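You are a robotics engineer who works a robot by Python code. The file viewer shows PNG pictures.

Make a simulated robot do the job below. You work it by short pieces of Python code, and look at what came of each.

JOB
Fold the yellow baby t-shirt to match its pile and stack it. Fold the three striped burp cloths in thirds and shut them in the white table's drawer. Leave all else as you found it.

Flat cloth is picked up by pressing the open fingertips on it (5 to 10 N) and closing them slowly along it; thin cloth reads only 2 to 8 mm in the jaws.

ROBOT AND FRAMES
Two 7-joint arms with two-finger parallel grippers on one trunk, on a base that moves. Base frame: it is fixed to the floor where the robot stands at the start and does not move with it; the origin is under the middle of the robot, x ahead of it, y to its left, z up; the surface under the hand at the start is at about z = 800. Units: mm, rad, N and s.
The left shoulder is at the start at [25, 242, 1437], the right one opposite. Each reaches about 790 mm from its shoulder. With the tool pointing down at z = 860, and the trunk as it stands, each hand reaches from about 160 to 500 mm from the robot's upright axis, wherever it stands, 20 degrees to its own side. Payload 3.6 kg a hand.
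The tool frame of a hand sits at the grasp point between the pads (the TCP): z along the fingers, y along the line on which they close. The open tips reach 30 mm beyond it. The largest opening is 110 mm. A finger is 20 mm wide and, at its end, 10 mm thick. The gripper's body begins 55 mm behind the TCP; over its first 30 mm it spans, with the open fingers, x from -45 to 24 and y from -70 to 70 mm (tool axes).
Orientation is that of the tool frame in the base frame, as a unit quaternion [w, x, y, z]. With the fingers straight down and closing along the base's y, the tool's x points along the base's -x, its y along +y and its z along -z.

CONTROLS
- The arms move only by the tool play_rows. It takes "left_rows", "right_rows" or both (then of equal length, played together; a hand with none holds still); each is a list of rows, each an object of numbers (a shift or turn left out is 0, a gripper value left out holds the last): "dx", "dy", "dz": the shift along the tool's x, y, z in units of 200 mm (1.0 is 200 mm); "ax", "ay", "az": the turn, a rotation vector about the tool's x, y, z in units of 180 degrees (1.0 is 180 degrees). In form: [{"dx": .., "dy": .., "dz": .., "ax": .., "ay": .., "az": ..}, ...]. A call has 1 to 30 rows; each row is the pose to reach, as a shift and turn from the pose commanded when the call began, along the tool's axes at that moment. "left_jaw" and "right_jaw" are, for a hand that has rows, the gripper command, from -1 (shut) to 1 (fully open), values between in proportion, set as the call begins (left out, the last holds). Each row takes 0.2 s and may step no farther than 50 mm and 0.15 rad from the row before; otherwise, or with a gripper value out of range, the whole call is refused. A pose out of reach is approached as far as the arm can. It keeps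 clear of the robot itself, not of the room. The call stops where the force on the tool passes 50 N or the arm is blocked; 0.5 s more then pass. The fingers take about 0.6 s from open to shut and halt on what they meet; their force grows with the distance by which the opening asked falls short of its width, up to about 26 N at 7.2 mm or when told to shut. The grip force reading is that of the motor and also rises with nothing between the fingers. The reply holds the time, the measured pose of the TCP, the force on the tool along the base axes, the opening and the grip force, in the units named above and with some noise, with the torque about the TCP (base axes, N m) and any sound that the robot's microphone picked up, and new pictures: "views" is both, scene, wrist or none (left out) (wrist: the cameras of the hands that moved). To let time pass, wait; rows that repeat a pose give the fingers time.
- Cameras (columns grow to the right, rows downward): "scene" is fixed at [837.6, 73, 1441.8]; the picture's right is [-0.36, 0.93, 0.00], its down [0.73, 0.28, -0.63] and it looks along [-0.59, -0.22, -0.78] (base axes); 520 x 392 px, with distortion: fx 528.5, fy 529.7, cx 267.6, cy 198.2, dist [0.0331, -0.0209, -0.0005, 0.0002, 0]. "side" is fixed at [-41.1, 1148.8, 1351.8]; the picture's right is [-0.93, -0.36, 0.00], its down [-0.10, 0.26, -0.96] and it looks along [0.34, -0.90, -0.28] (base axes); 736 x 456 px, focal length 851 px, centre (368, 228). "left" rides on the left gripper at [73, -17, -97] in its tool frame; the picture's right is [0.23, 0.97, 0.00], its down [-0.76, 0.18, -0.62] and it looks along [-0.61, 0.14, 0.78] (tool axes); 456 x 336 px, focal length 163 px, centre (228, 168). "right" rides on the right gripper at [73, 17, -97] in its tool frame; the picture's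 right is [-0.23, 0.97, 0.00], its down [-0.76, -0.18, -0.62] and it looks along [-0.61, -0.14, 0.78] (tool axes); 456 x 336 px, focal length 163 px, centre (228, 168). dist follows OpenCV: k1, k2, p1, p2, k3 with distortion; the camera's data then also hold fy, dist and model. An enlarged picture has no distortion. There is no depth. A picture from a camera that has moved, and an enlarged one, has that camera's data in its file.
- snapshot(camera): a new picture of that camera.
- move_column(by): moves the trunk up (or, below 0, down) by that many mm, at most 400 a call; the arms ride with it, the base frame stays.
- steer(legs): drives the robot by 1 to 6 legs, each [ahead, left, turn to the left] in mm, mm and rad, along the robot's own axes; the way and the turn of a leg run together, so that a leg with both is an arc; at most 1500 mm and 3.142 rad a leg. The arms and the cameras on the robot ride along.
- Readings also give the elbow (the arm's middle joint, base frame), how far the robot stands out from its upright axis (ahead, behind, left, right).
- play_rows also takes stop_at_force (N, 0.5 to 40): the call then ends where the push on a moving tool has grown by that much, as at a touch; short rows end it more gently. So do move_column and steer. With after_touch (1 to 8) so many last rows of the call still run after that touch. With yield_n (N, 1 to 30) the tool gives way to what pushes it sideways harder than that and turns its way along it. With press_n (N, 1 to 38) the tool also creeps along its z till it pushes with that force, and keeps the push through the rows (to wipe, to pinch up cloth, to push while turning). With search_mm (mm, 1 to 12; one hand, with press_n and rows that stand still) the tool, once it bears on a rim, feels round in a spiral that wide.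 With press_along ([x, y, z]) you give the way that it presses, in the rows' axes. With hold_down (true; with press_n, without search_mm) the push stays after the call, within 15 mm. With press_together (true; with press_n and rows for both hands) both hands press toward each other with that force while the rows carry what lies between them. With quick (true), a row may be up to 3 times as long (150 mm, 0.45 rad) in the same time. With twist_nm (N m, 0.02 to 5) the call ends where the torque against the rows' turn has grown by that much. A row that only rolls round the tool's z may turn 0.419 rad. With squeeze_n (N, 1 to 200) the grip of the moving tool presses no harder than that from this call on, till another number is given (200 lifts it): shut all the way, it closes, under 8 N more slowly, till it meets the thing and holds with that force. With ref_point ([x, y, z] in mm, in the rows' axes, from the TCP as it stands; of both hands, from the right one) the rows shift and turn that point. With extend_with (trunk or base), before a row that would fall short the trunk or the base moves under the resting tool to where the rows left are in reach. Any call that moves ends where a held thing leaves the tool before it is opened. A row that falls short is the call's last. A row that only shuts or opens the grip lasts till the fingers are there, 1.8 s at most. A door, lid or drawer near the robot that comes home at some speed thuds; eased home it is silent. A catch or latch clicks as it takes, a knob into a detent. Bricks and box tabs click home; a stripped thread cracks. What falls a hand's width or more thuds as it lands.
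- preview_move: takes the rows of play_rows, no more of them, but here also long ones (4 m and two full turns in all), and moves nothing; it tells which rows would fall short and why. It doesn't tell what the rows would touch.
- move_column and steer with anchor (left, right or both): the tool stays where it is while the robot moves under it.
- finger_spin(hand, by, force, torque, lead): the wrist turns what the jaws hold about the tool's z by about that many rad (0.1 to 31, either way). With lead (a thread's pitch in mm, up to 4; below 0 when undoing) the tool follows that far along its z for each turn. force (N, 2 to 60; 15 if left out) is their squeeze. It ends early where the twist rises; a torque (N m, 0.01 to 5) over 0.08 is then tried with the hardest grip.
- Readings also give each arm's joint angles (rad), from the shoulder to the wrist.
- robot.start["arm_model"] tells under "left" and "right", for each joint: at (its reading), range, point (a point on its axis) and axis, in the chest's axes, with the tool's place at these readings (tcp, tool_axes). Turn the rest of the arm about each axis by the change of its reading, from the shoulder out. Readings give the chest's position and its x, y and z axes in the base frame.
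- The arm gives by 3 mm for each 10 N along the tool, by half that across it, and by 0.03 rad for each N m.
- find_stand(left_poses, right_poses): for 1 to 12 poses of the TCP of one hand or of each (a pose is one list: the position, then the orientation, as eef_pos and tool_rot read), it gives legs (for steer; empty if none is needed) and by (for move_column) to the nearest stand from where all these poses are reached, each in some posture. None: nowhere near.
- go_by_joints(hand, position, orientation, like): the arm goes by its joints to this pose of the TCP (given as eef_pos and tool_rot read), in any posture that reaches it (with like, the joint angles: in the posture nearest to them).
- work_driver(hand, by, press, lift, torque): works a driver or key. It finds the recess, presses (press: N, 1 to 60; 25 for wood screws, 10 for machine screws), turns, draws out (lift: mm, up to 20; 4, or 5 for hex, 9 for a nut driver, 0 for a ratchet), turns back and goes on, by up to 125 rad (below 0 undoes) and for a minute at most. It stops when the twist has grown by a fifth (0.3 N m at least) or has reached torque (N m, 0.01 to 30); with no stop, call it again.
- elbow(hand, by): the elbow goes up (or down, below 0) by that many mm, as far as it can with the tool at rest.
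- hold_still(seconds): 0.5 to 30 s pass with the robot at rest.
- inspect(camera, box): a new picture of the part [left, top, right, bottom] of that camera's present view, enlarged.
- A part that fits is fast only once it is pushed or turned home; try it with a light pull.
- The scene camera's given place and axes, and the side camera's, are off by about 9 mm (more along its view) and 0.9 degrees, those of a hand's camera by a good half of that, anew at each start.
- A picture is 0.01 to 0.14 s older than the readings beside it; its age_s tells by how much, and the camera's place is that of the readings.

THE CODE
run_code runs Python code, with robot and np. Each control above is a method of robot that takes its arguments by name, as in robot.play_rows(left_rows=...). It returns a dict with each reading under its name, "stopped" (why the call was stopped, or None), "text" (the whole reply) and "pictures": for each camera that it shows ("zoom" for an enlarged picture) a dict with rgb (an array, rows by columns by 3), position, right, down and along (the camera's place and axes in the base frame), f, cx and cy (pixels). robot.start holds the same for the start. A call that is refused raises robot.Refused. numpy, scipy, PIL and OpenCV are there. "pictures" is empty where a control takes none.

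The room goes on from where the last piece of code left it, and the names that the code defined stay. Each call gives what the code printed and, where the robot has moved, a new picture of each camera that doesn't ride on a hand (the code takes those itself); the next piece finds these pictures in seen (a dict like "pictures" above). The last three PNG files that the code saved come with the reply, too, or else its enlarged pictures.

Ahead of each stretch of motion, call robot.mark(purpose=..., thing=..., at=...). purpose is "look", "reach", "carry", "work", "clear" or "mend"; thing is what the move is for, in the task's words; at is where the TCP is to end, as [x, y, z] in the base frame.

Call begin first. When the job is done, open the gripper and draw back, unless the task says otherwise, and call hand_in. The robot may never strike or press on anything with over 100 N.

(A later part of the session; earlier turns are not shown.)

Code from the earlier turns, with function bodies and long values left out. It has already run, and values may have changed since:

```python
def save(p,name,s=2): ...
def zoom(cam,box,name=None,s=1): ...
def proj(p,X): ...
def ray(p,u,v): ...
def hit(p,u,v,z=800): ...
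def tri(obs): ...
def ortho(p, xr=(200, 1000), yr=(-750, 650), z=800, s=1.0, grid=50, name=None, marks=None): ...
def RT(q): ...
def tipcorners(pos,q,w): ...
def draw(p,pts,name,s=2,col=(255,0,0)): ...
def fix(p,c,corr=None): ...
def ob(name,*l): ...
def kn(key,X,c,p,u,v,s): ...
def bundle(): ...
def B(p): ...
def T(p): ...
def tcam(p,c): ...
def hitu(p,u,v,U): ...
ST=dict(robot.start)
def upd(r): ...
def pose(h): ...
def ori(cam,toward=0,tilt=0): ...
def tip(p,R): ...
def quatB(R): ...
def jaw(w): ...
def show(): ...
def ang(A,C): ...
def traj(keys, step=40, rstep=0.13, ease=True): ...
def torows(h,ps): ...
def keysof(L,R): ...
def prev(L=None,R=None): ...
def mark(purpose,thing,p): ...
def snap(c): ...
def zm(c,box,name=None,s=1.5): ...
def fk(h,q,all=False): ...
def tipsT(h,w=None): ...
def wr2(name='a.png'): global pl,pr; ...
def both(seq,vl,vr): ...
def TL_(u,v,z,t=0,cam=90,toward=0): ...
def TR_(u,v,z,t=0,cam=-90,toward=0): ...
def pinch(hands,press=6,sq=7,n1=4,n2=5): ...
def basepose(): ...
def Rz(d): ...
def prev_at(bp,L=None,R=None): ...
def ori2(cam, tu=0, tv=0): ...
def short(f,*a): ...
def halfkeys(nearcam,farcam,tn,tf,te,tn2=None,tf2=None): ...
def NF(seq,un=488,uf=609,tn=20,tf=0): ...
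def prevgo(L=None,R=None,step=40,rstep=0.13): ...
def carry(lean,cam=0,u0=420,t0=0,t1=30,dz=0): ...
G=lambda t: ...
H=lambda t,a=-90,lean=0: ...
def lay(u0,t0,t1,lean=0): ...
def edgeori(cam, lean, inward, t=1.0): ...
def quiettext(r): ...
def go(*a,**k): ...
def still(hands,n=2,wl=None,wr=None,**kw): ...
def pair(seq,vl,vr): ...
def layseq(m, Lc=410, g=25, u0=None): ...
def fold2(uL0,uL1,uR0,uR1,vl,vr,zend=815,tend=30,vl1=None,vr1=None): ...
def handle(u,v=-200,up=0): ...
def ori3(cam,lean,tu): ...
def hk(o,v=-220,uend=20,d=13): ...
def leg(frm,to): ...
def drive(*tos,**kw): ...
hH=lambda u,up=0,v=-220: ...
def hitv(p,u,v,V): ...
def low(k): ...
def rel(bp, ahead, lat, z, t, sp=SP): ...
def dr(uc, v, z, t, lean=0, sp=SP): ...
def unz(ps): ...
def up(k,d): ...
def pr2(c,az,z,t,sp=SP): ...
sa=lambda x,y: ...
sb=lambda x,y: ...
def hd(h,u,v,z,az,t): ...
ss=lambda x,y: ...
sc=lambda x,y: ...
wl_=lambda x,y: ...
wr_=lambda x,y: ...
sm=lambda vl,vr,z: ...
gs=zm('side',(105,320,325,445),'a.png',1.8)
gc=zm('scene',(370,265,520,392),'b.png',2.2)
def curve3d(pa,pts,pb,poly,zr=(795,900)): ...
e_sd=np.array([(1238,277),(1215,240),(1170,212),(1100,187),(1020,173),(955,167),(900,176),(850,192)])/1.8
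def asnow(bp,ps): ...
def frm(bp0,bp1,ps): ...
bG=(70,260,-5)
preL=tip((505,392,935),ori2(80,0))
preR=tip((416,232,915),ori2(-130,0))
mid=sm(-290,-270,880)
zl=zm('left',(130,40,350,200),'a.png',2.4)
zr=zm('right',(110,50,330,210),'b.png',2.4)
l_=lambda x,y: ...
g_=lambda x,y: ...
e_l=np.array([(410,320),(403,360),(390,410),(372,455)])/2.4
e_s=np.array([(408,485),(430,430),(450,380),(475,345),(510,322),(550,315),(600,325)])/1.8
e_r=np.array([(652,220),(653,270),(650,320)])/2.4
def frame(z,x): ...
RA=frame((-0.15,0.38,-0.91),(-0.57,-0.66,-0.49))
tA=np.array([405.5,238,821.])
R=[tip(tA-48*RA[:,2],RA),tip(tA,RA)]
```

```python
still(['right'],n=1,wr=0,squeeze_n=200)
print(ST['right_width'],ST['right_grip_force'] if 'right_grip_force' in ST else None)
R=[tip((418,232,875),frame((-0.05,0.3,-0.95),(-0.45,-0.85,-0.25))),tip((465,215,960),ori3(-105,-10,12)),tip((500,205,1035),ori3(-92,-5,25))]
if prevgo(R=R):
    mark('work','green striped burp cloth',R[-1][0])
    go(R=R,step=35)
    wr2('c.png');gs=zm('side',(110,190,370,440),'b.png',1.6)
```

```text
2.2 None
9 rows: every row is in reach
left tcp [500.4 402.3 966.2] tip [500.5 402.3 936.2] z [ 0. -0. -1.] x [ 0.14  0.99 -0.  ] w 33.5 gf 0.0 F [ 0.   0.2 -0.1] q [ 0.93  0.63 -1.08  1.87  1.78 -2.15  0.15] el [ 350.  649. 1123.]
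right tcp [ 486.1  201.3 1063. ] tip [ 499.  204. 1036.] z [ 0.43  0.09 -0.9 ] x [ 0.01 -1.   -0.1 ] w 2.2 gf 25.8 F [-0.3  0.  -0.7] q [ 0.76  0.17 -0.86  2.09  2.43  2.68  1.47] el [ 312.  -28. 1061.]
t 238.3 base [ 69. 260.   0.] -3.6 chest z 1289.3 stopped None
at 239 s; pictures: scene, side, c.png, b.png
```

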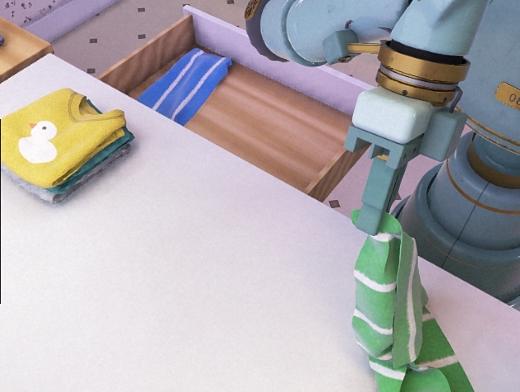

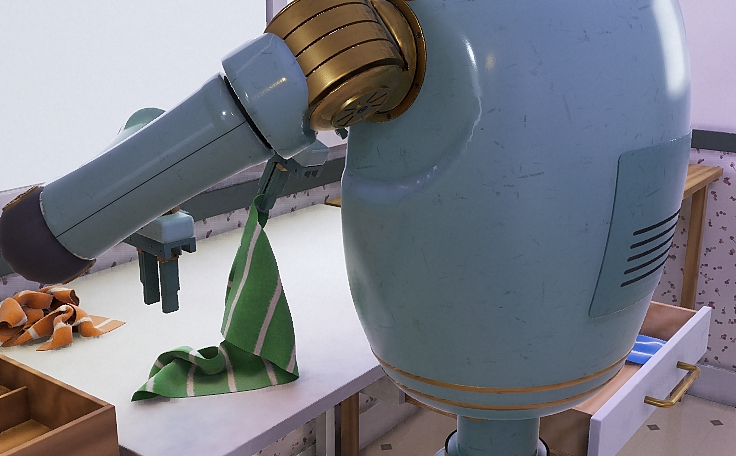

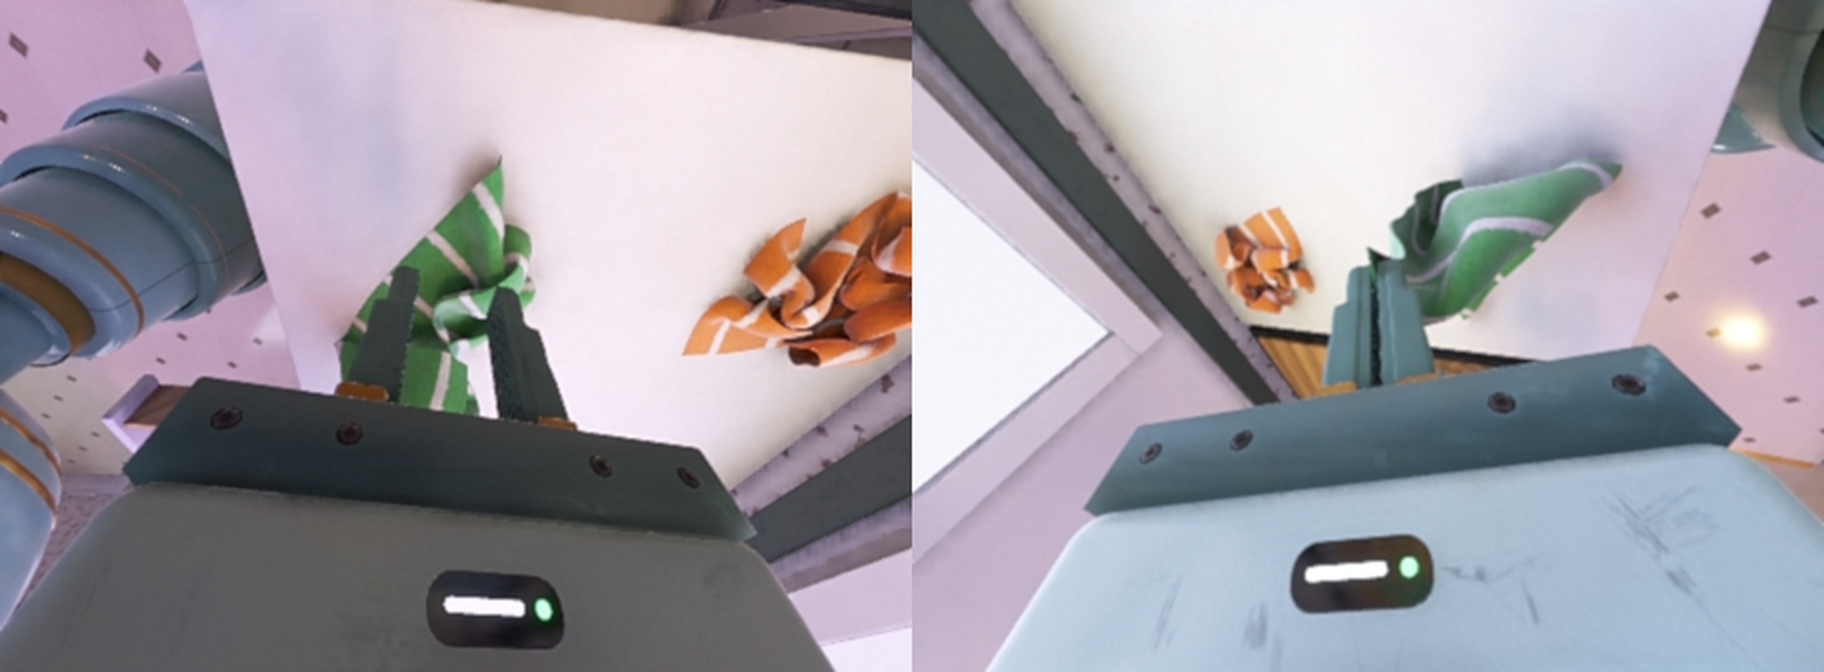

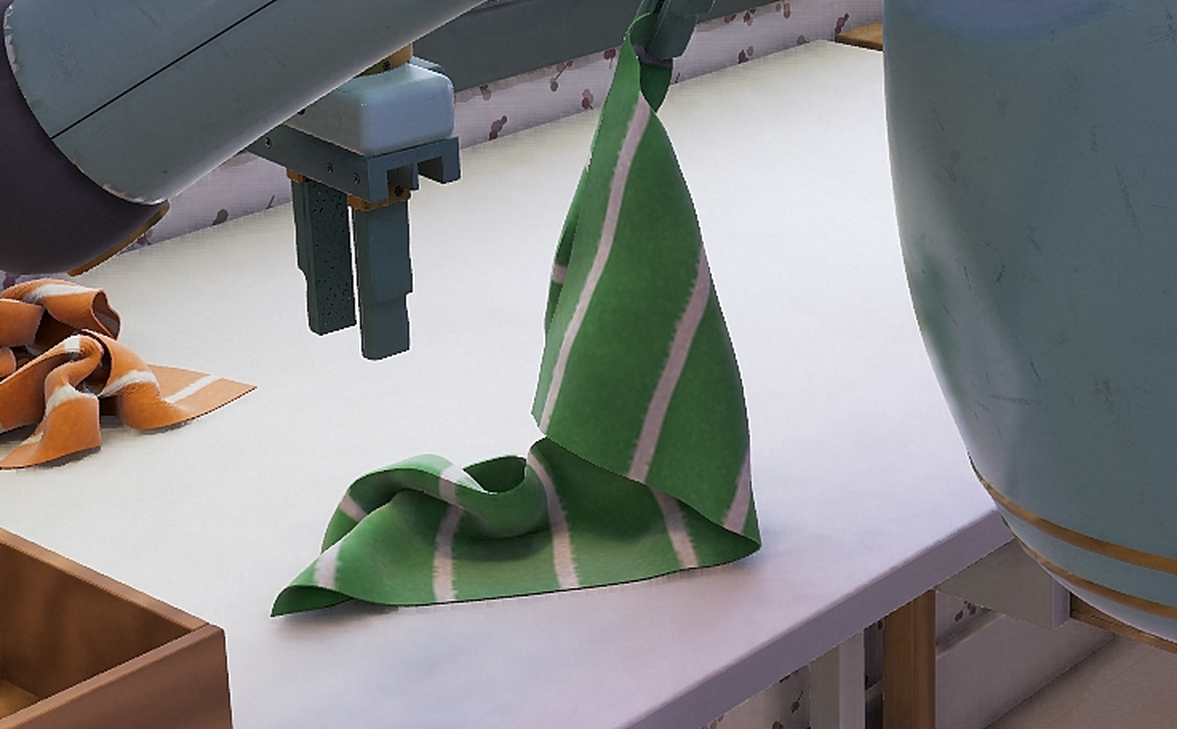

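```python
gc=zm('scene',(330,195,490,392),'a.png',2.2);gs=zm('side',(190,260,330,400),'b.png',1.8);zl=zm('left',(160,120,300,215),'c.png',2.2)
```

```text
at 239 s; pictures: a.png, b.png, c.png
```

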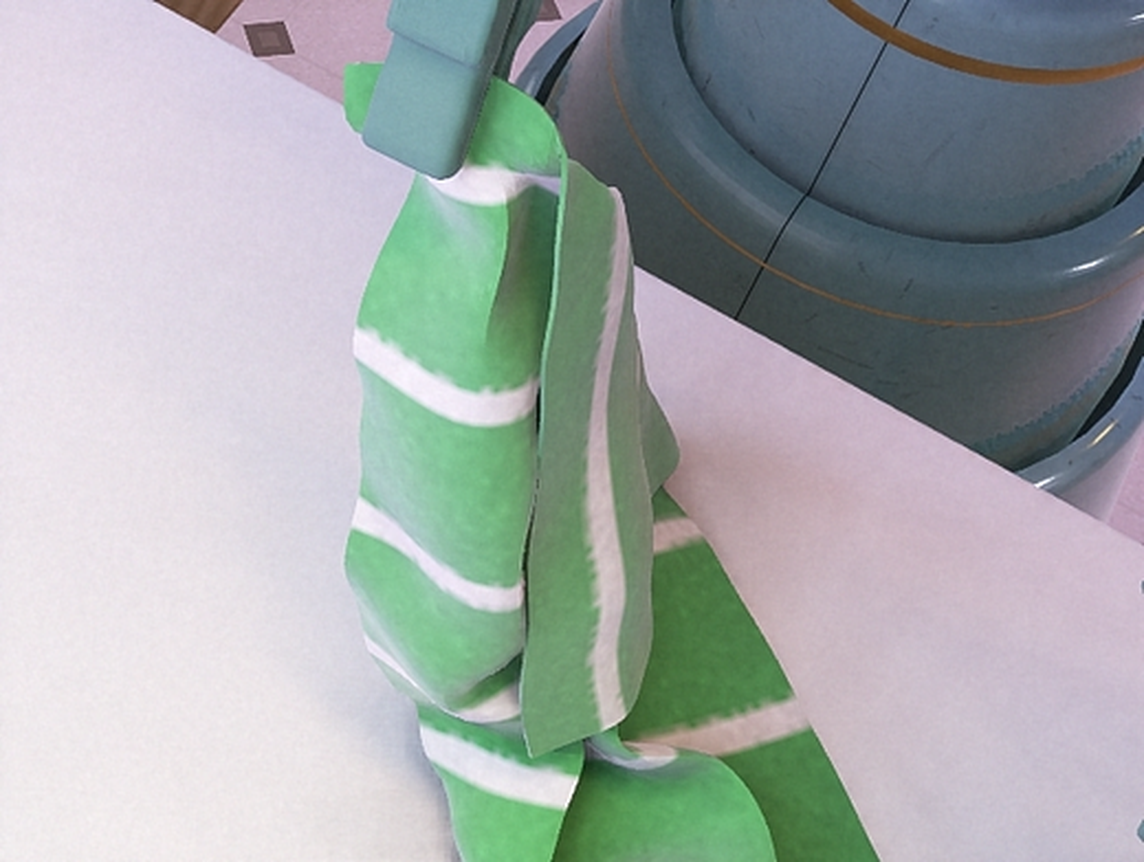

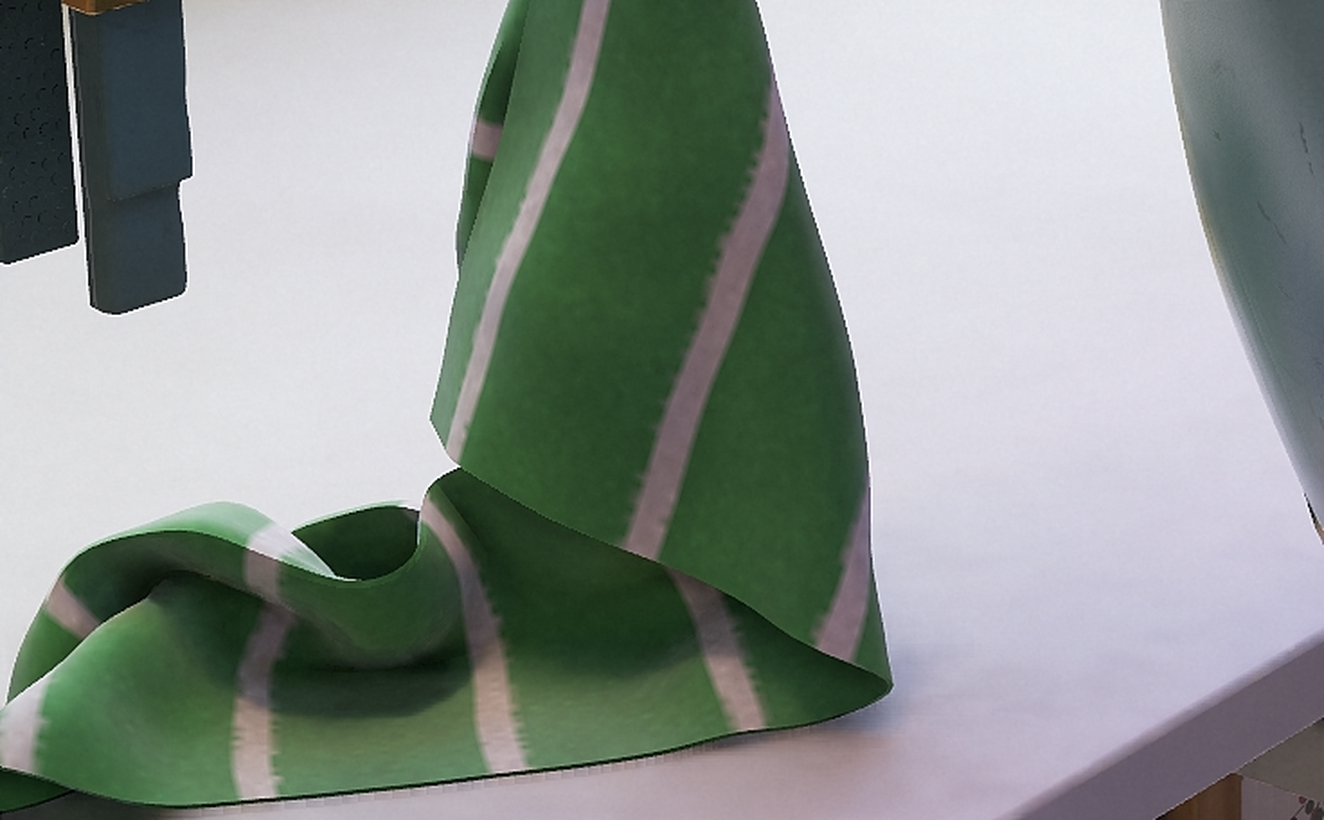

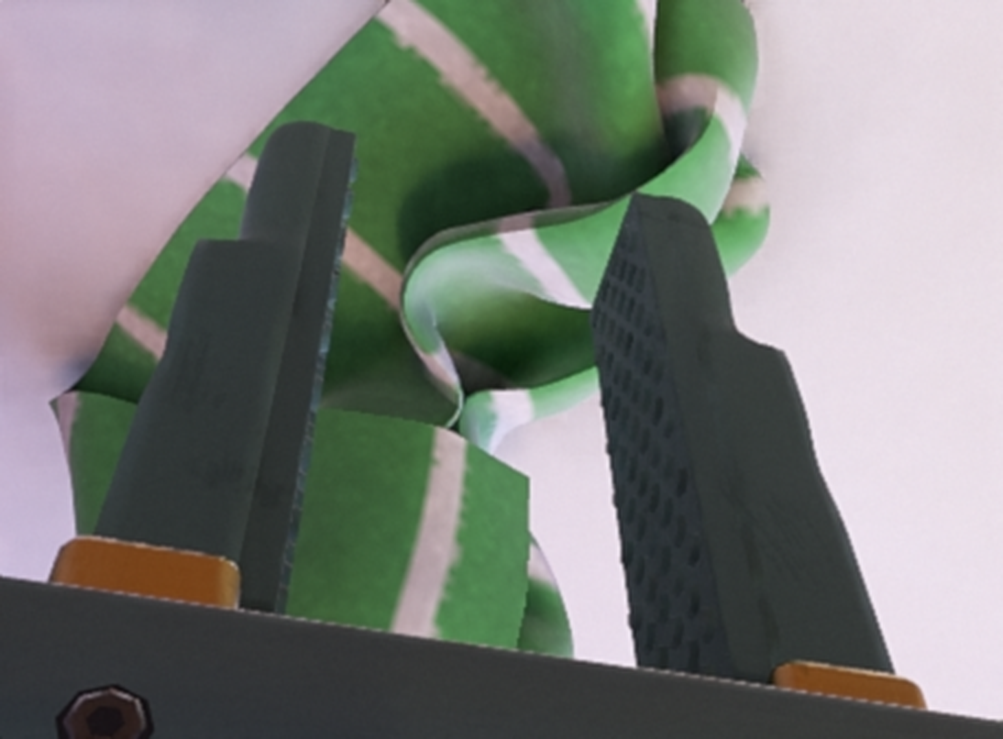

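```python
c_=lambda x,y:(gc,x/2.2,y/2.2);g_=lambda x,y:(gs,x/1.8,y/1.8);l_=lambda x,y:(zl,x/2.2,y/2.2)
for n,o in[('B',[c_(530,757),g_(431,418),l_(528,477)]),('st1',[c_(610,727),g_(455,460),l_(450,432)]),('fold',[g_(890,688),l_(52,402)])]:
    X,e=tri(o);print(n,X.round(),np.round(e,1))
print(curve3d(gc,np.array([(523,690),(525,600),(538,480),(548,330)])/2.2,gs,np.array([(431,418),(445,350),(458,275),(485,180),(515,60),(530,0)])/1.8,(800,1040)).round())
am=robot.start['arm_model'];print([np.round(j['range'],2).tolist() for j in am['right']['joints']] if 'joints' in am['right'] else am['right'])
def yawR(p,yaw,t,lean=0): return tip(p,Rz(yaw)@ori3(-90,lean,t))
for dzz in(0,100):
  for yaw,t in[(100,30),(100,50),(120,40),(120,55)]:
    R=[yawR((490,200,1130-dzz/2),yaw/2,(25+t)/2),yawR((480,220,1240-dzz),yaw,t)]
    print(dzz,yaw,t,end=' ');prevgo(R=R)
```

```text
B [524. 276. 853.] [0.7 0.9 1.3]
st1 [504. 289. 852.] [0.4 0.9 0.9]
fold [392. 254. 810.] [0.3 0.3]
[[524. 267. 884.   0.]
 [519. 259. 916.   1.]
 [512. 250. 956.   1.]
 [489. 236. 976.  62.]]
{'at': [0.17366, -0.12182, 0.25011, 1.56626, 2.28568, 2.07816, 2.18219], 'range': [[-1.15192, 2.96706], [-0.40143, 2.56563], [-2.56563, 2.56563], [0.03491, 2.51327], [-2.86234, 2.86234], [-2.86234, 2.86234], [-3.00197, 3.00197]], 'point': [[19.5, -173.6, 0.3], [19.5, -241.7, 0.3], [35.6, -230.3, -91.2], [101.1, -210.9, -300.7], [194.5, -229.9, -316.9], [382.5, -277.9, -290.8], [383.7, -277.7, -345.8]], 'axis': [[0.0, -1.0, 0.0], [-0.9849, 0.0, -0.1731], [0.1718, 0.1216, -0.9776], [-0.2234, -0.9617, -0.1589], [0.9602, -0.2451, 0.1336], [0.7166, 0.5035, -0.4827], [0.0214, 0.0045, -0.9998]], 'slides': [False, False, False, False, False, False, False], 'tcp': [386.6, -277.1, -480.7], 'tool_axes': [[-0.9998, -0.006, -0.0214], [-0.0061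, 1.0, 0.0044], [0.0214, 0.0045, -0.9998]]}
0 100 30 15 rows: right hand would fall short: row 9, 10, 11, 12, 13, 14, 15 (row 9: joint 5, 6 at its end (1 is at the shoulder); short by 5.0 mm and 0.035 rad; another posture of the arm reaches the last pose
0 100 50 15 rows: right hand would fall short: row 11, 12, 13, 14, 15 (row 11: joint 5, 6 at its end (1 is at the shoulder); short by 13.0 mm and 0.105 rad; another posture of the arm reaches the last pose
0 120 40 18 rows: right hand would fall short: row 11, 12, 13, 14, 15, 16, 17, 18 (row 11: joint 5, 6 at its end (1 is at the shoulder); short by 10.0 mm and 0.105 rad; another posture of the arm reaches the last pose
0 120 55 18 rows: right hand would fall short: row 12, 13, 14, 15, 16, 17, 18 (row 12: joint 5, 6 at its end (1 is at the shoulder); short by 14.0 mm and 0.14 rad; another posture of the arm reaches the last pose
100 100 30 15 rows: right hand would fall short: row 12, 13, 14, 15 (row 12: joint 5, 6 at its end (1 is at the shoulder); short by 6.0 mm and 0.07 rad; another posture of the arm reaches the last pose
100 100 50 15 rows: right hand would fall short: row 13, 14, 15 (row 13: joint 5, 6 at its end (1 is at the shoulder); short by 8.0 mm and 0.105 rad; another posture of the arm reaches the last pose
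100 120 40 18 rows: right hand would fall short: row 13, 14, 15, 16, 17, 18 (row 13: joint 5, 6 at its end (1 is at the shoulder); short by 5.0 mm and 0.087 rad; another posture of the arm reaches the last pose
100 120 55 18 rows: right hand would fall short: row 13, 14, 15, 16, 17, 18 (row 13: joint 5, 6 at its end (1 is at the shoulder); short by 4.0 mm and 0.07 rad; another posture of the arm reaches the last pose
at 239 s; pictures: scene, side
```

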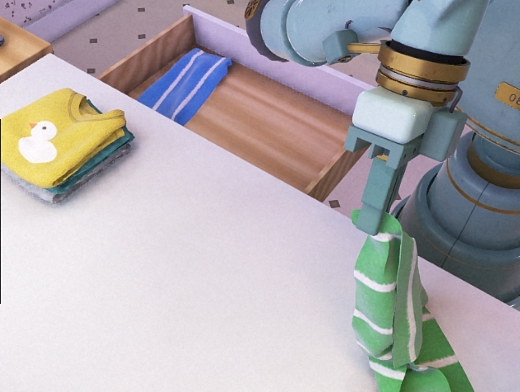

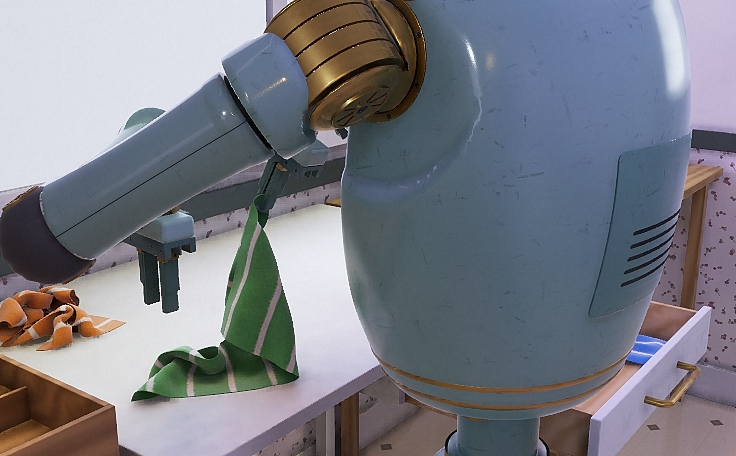

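```python
def rollR(p,az,t,roll): return tip(p,Rz(az)@ori2(-90+roll,t))
for u in(520,560):
  for az,t in[(0,50),(20,50),(20,60),(35,55)]:
    R=[rollR(((500+u)/2,205,1130),az/2,(25+t)/2,45),rollR((u,215,1235),az,t,90)]
    print(u,az,t,end=' ');prevgo(R=R)
def sideL(p,az,down): 
    a=np.radians(az);d=np.radians(down)
    z=np.array([np.cos(a)*np.cos(d),np.sin(a)*np.cos(d),-np.sin(d)])
    return tip(p,frame(z,(0,0,-1)))
for az in(-40,-70,-100,-120):
  for down in(25,40):
    g=sideL((480,270,1060),az,down);L=[(g[0]-70*g[1][:,2],g[1]),g]
    print(az,down,end=' ');prevgo(L=L)
```

```text
520 0 50 14 rows: every row is in reach
520 20 50 16 rows: every row is in reach
520 20 60 17 rows: every row is in reach
520 35 55 18 rows: every row is in reach
560 0 50 14 rows: every row is in reach
560 20 50 16 rows: every row is in reach
560 20 60 17 rows: every row is in reach
560 35 55 18 rows: every row is in reach
-40 25 15 rows: left hand would fall short: row 7, 8, 9, 10, 11, 12, 13, 14, 15 (row 7: joint 4 at its end (1 is at the shoulder); short by 8.0 mm and 0.07 rad; another posture of the arm reaches the last pose
-40 40 13 rows: left hand would fall short: row 7, 8, 9, 10, 11, 12 (row 7: joint 4 at its end (1 is at the shoulder); short by 4.0 mm and 0.035 rad; another posture of the arm reaches the last pose
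-70 25 13 rows: every row is in reach
-70 40 11 rows: every row is in reach
-100 25 12 rows: every row is in reach
-100 40 10 rows: every row is in reach
-120 25 12 rows: every row is in reach
-120 40 11 rows: every row is in reach
at 239 s; pictures: scene, side
```

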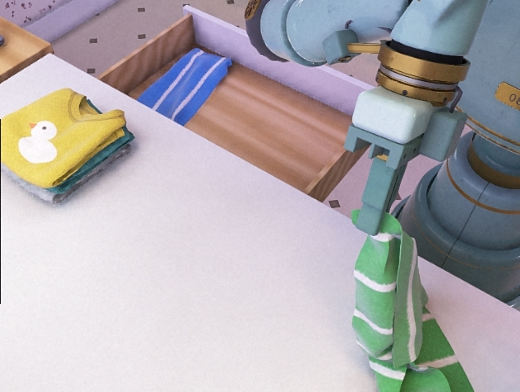

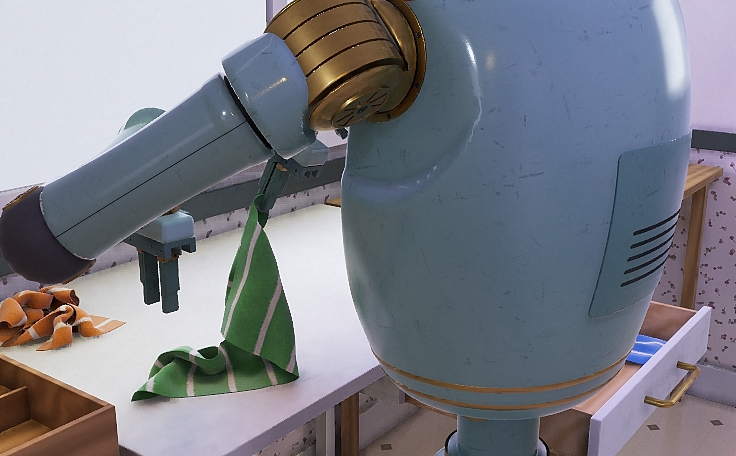

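```python
R=[rollR((530,205,1130),5,38,45),rollR((560,212,1235),10,50,90)]
mark('work','green striped burp cloth',R[-1][0])
go(R=R,step=35)
wr2('c.png');ps=snap('scene');save(ps,'a.png',2);pd=snap('side');save(pd,'b.png',1.6)
```

```text
left tcp [500.5 402.5 966.3] tip [500.6 402.4 936.3] z [ 0. -0. -1.] x [ 0.14  0.99 -0.  ] w 33.5 gf 0.1 F [ 0.   0.3 -0.1] q [ 0.93  0.63 -1.08  1.87  1.78 -2.15  0.15] el [ 350.  649. 1123.]
right tcp [ 538.1  208.7 1253.8] tip [ 560.8  212.6 1234.5] z [ 0.75  0.13 -0.64] x [0.64 0.11 0.76] w 2.2 gf 25.8 F [-1.   0.5 -0.7] q [ 1.31  0.22 -0.92  2.1   2.72  2.53  0.02] el [ 395.  -48. 1204.]
t 242.9 base [ 69. 260.   0.] -3.6 chest z 1289.4 stopped None
at 244 s; pictures: scene, side, c.png, a.png, b.png
```

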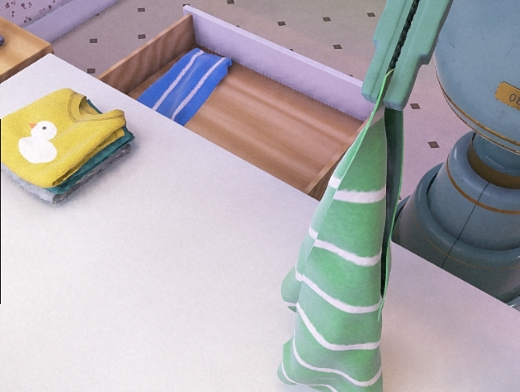

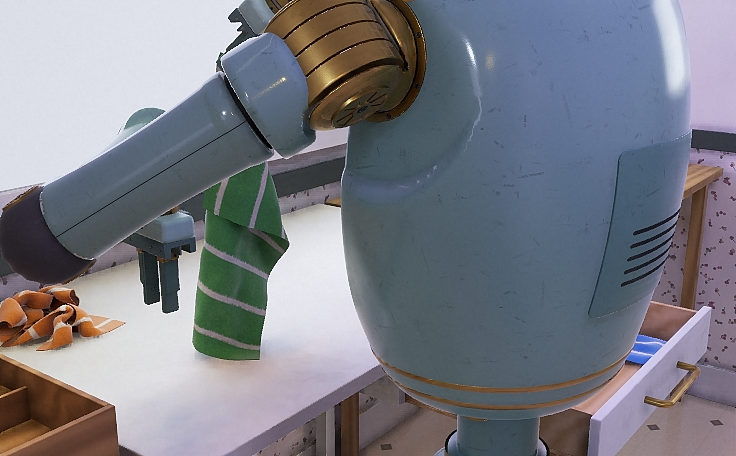

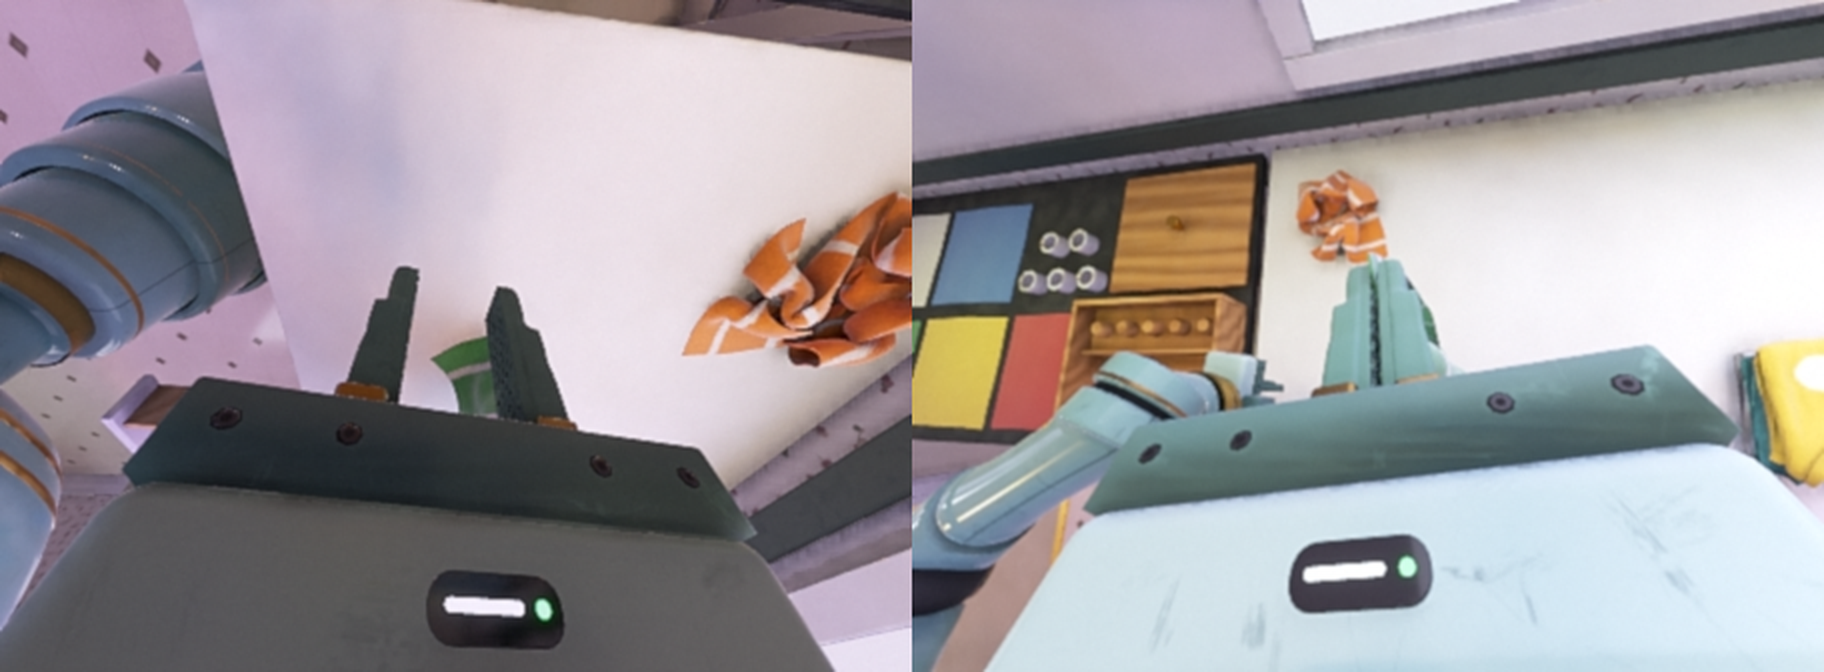

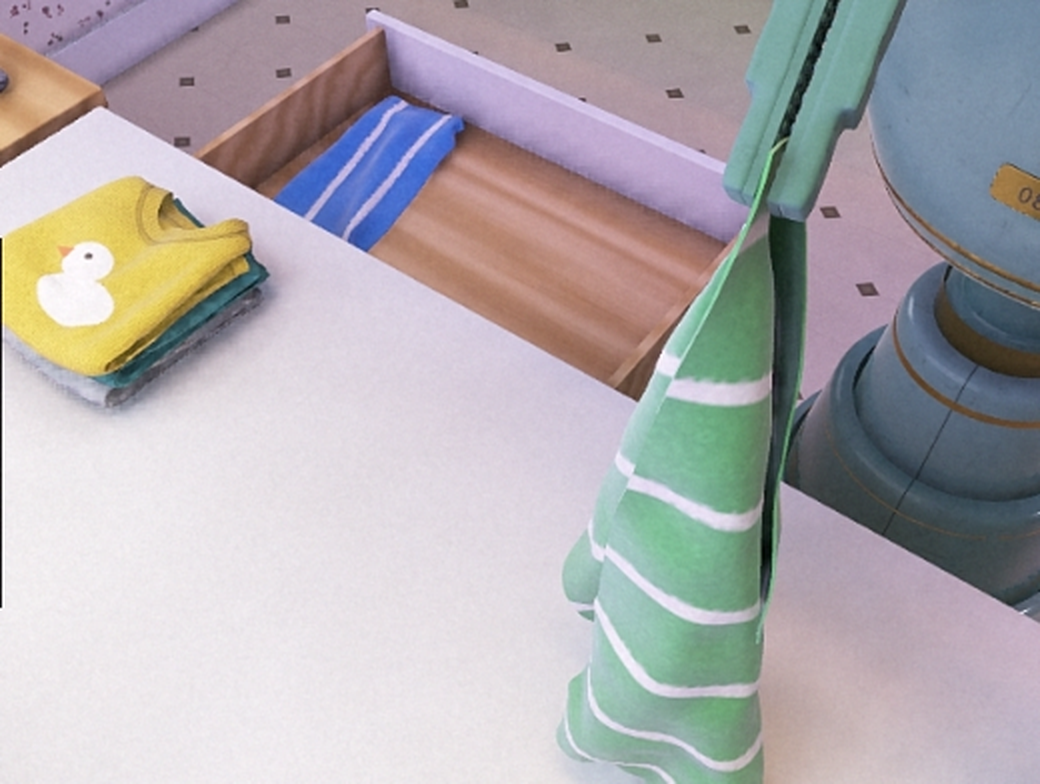

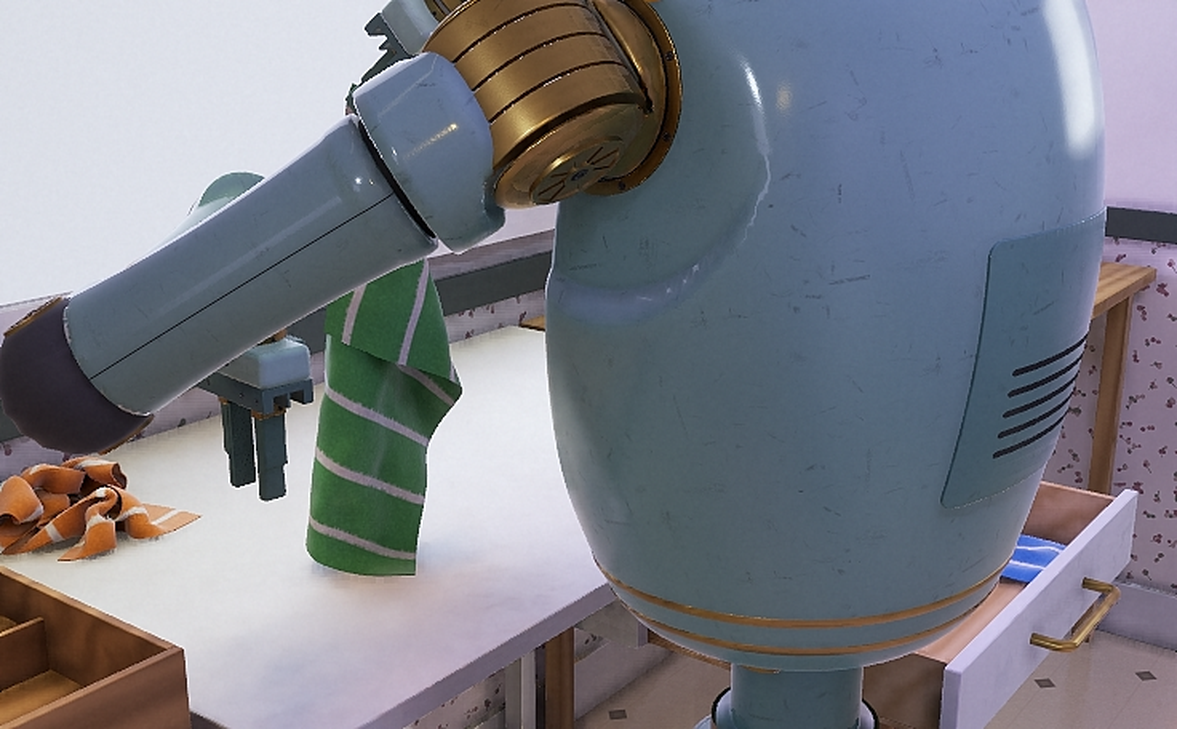

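```python
gc=zm('scene',(250,50,450,392),'a.png',2.2);gs=zm('side',(170,150,320,370),'b.png',1.8)
print(gc['rgb'].shape,gs['rgb'].shape)
```

```text
(392, 520, 3) (456, 736, 3)
at 246 s; pictures: a.png, b.png
```

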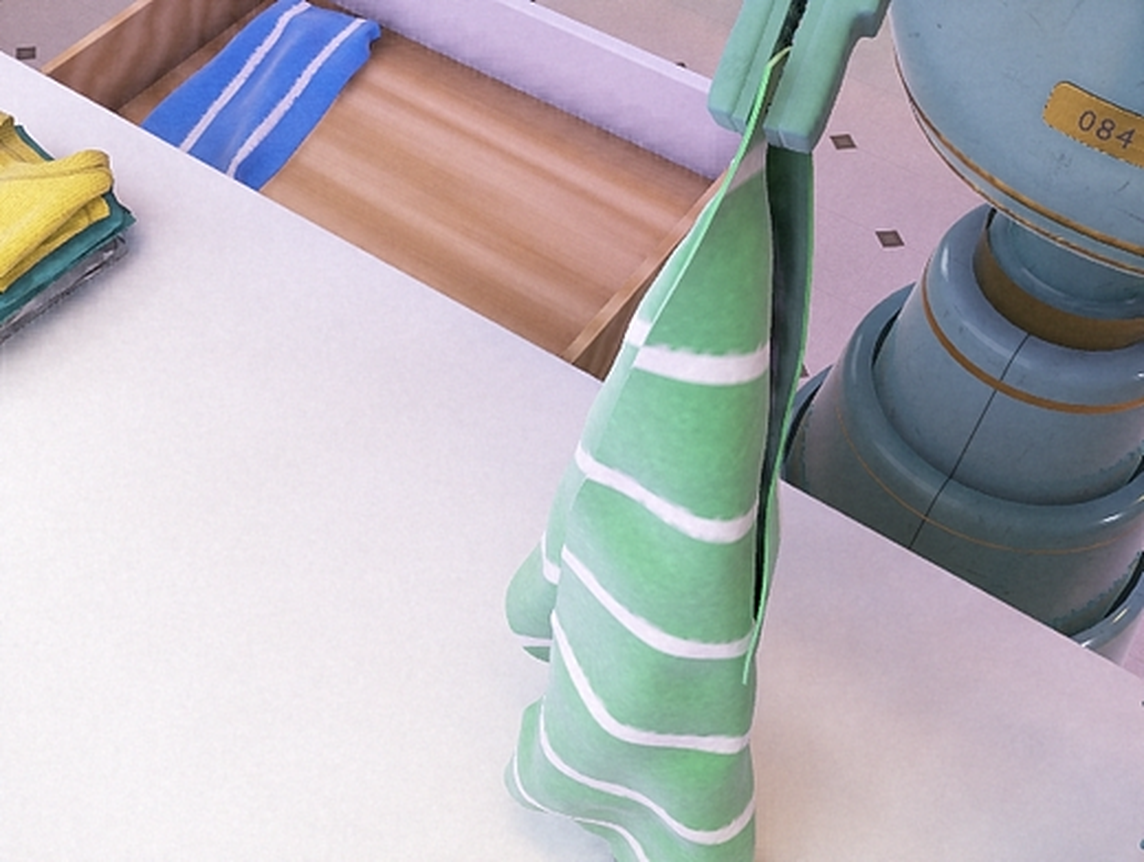

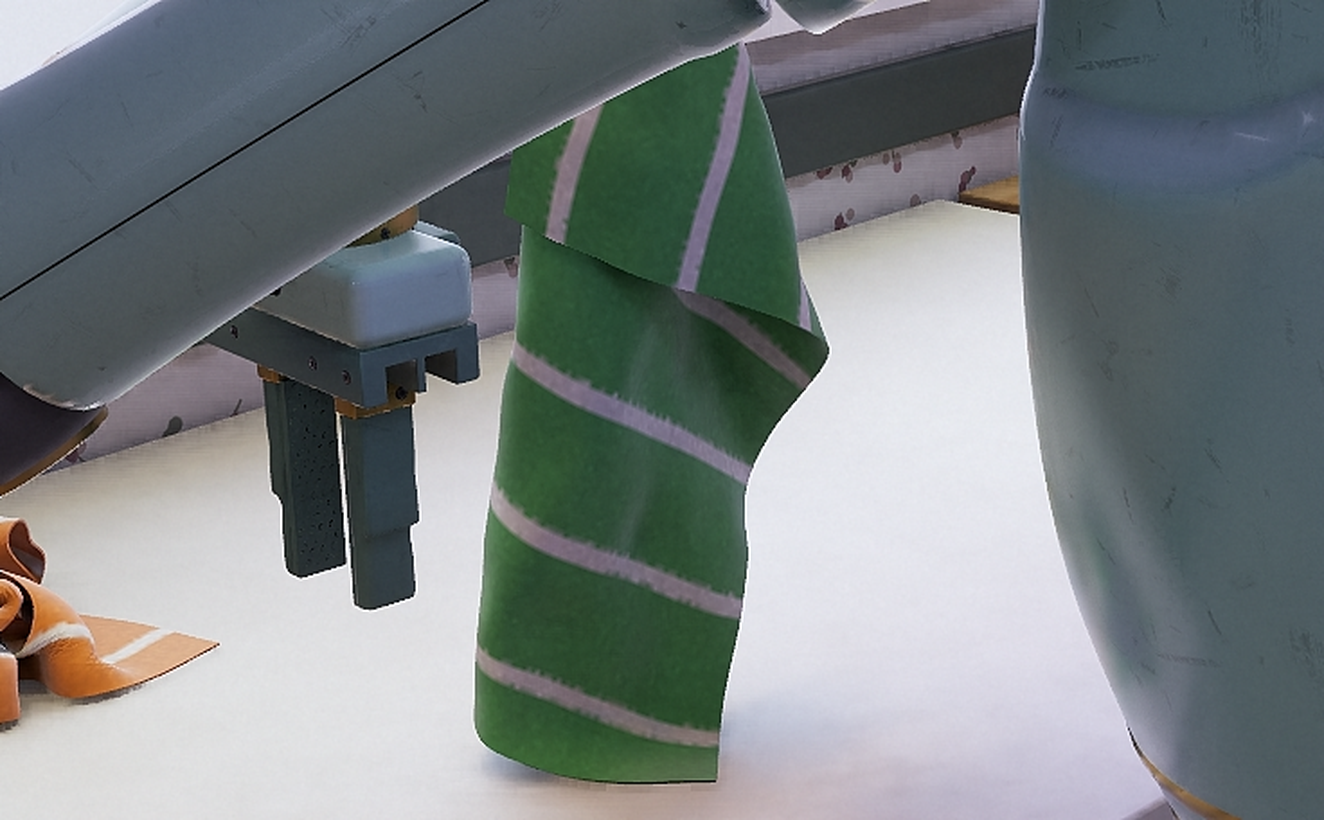

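```python
c_=lambda x,y:(gc,x/2.2,y/2.2);g_=lambda x,y:(gs,x/1.8,y/1.8)
X,e=tri([c_(745,685),g_(505,212)]);print('B',X.round(),e)
print('edge',curve3d(gc,np.array([(757,620),(766,570)])/2.2,gs,np.array([(505,212),(513,152),(530,50)])/1.8,(1000,1240)).round())
print('bottom',hit(*g_(716,781),803),hit(*g_(716,781),820))
for u in(460,490):
  for az,t in[(45,55),(55,60),(65,65),(75,70)]:
    print(u,az,t,end=' ');prevgo(R=[rollR((u,210,1245),az,t,90)])
for az in(-110,-125,-140):
  for down in(20,35):
    g=sideL((495,245,1055),az,down);L=[(g[0]-70*g[1][:,2],g[1]),g]
    print(az,down,end=' ');prevgo(L=L)
```

```text
B [ 578.  250. 1031.] [0.5115058668712417, 0.5115058668712862]
edge [[ 573.  246. 1062.    0.]
 [ 569.  243. 1084.    0.]]
bottom [489.13 233.31 803.  ] [463.3  259.62 820.  ]
460 45 55 6 rows: every row is in reach
460 55 60 8 rows: every row is in reach
460 65 65 9 rows: every row is in reach
460 75 70 11 rows: right hand would fall short: row 10, 11 (row 10: joint 5, 6 at its end (1 is at the shoulder); short by 4.0 mm and 0.035 rad; another posture of the arm reaches the last pose
490 45 55 6 rows: every row is in reach
490 55 60 8 rows: every row is in reach
490 65 65 9 rows: every row is in reach
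490 75 70 11 rows: right hand would fall short: row 11 (row 11: joint 5, 6 at its end (1 is at the shoulder); short by 3.0 mm and 0.035 rad; another posture of the arm reaches the last pose
-110 20 13 rows: every row is in reach
-110 35 11 rows: every row is in reach
-125 20 13 rows: every row is in reach
-125 35 11 rows: every row is in reach
-140 20 14 rows: left hand would fall short: row 10, 11, 12, 13 (row 10: joint 5 at its end (1 is at the shoulder); short by 4.0 mm and 0.035 rad; another posture of the arm reaches the last pose
-140 35 12 rows: every row is in reach
at 246 s; pictures: scene, side
```

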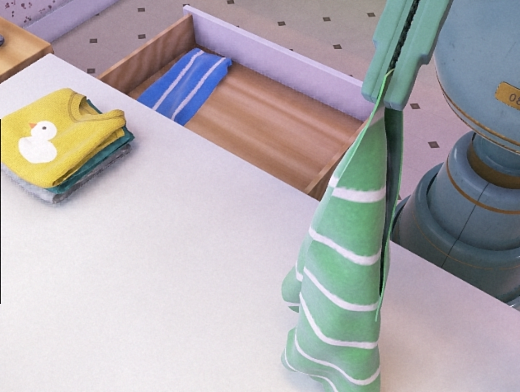

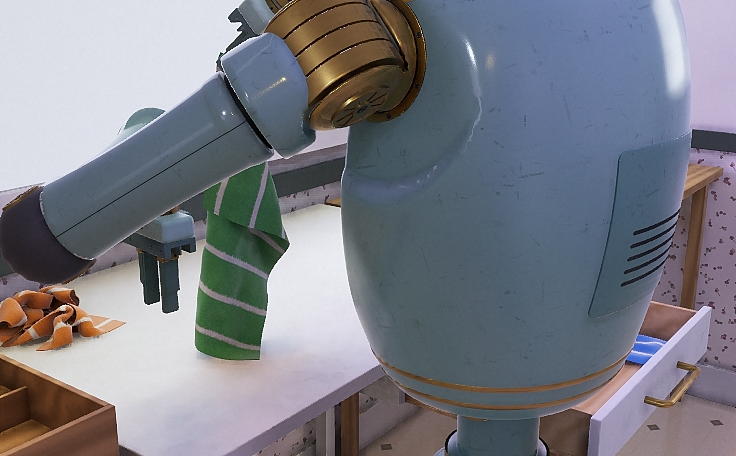

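```python
g=sideL((476,243,1080),-118,30);pre=(g[0]-95*g[1][:,2],g[1])
R=[rollR((490,205,1262),55,54,90)]
if prevgo(L=[pre],R=R):
    mark('reach','green striped burp cloth',g[0])
    go(L=[pre],R=R,wl=34,step=35)
    import time;time.sleep(1.5)
    pl=snap('left');save(pl,'c.png',2.5);ps=snap('scene');save(ps,'a.png',2);pd=snap('side');save(pd,'b.png',1.6)
```

```text
10 rows: every row is in reach
left tcp [ 527.4  338.9 1143. ] tip [ 515.2  315.9 1128.2] z [-0.41 -0.77 -0.49] x [ 0.23  0.44 -0.87] w 33.5 gf 0.0 F [-0.3 -0.6  0. ] q [ 0.99  0.54 -0.67  1.51  2.64 -2.02 -0.47] el [ 373.  628. 1138.]
right tcp [ 476.3  184.8 1279.5] tip [ 490.2  204.6 1261.8] z [ 0.47  0.66 -0.59] x [0.34 0.48 0.81] w 2.2 gf 26.1 F [-0.6  0.2 -0.9] q [ 0.95  0.02 -0.24  2.26  2.86  2.78 -1.1 ] el [ 357.    2. 1110.]
t 248.6 base [ 69. 260.   0.] -3.6 chest z 1288.8 stopped None
at 251 s; pictures: scene, side, c.png, a.png, b.png
```

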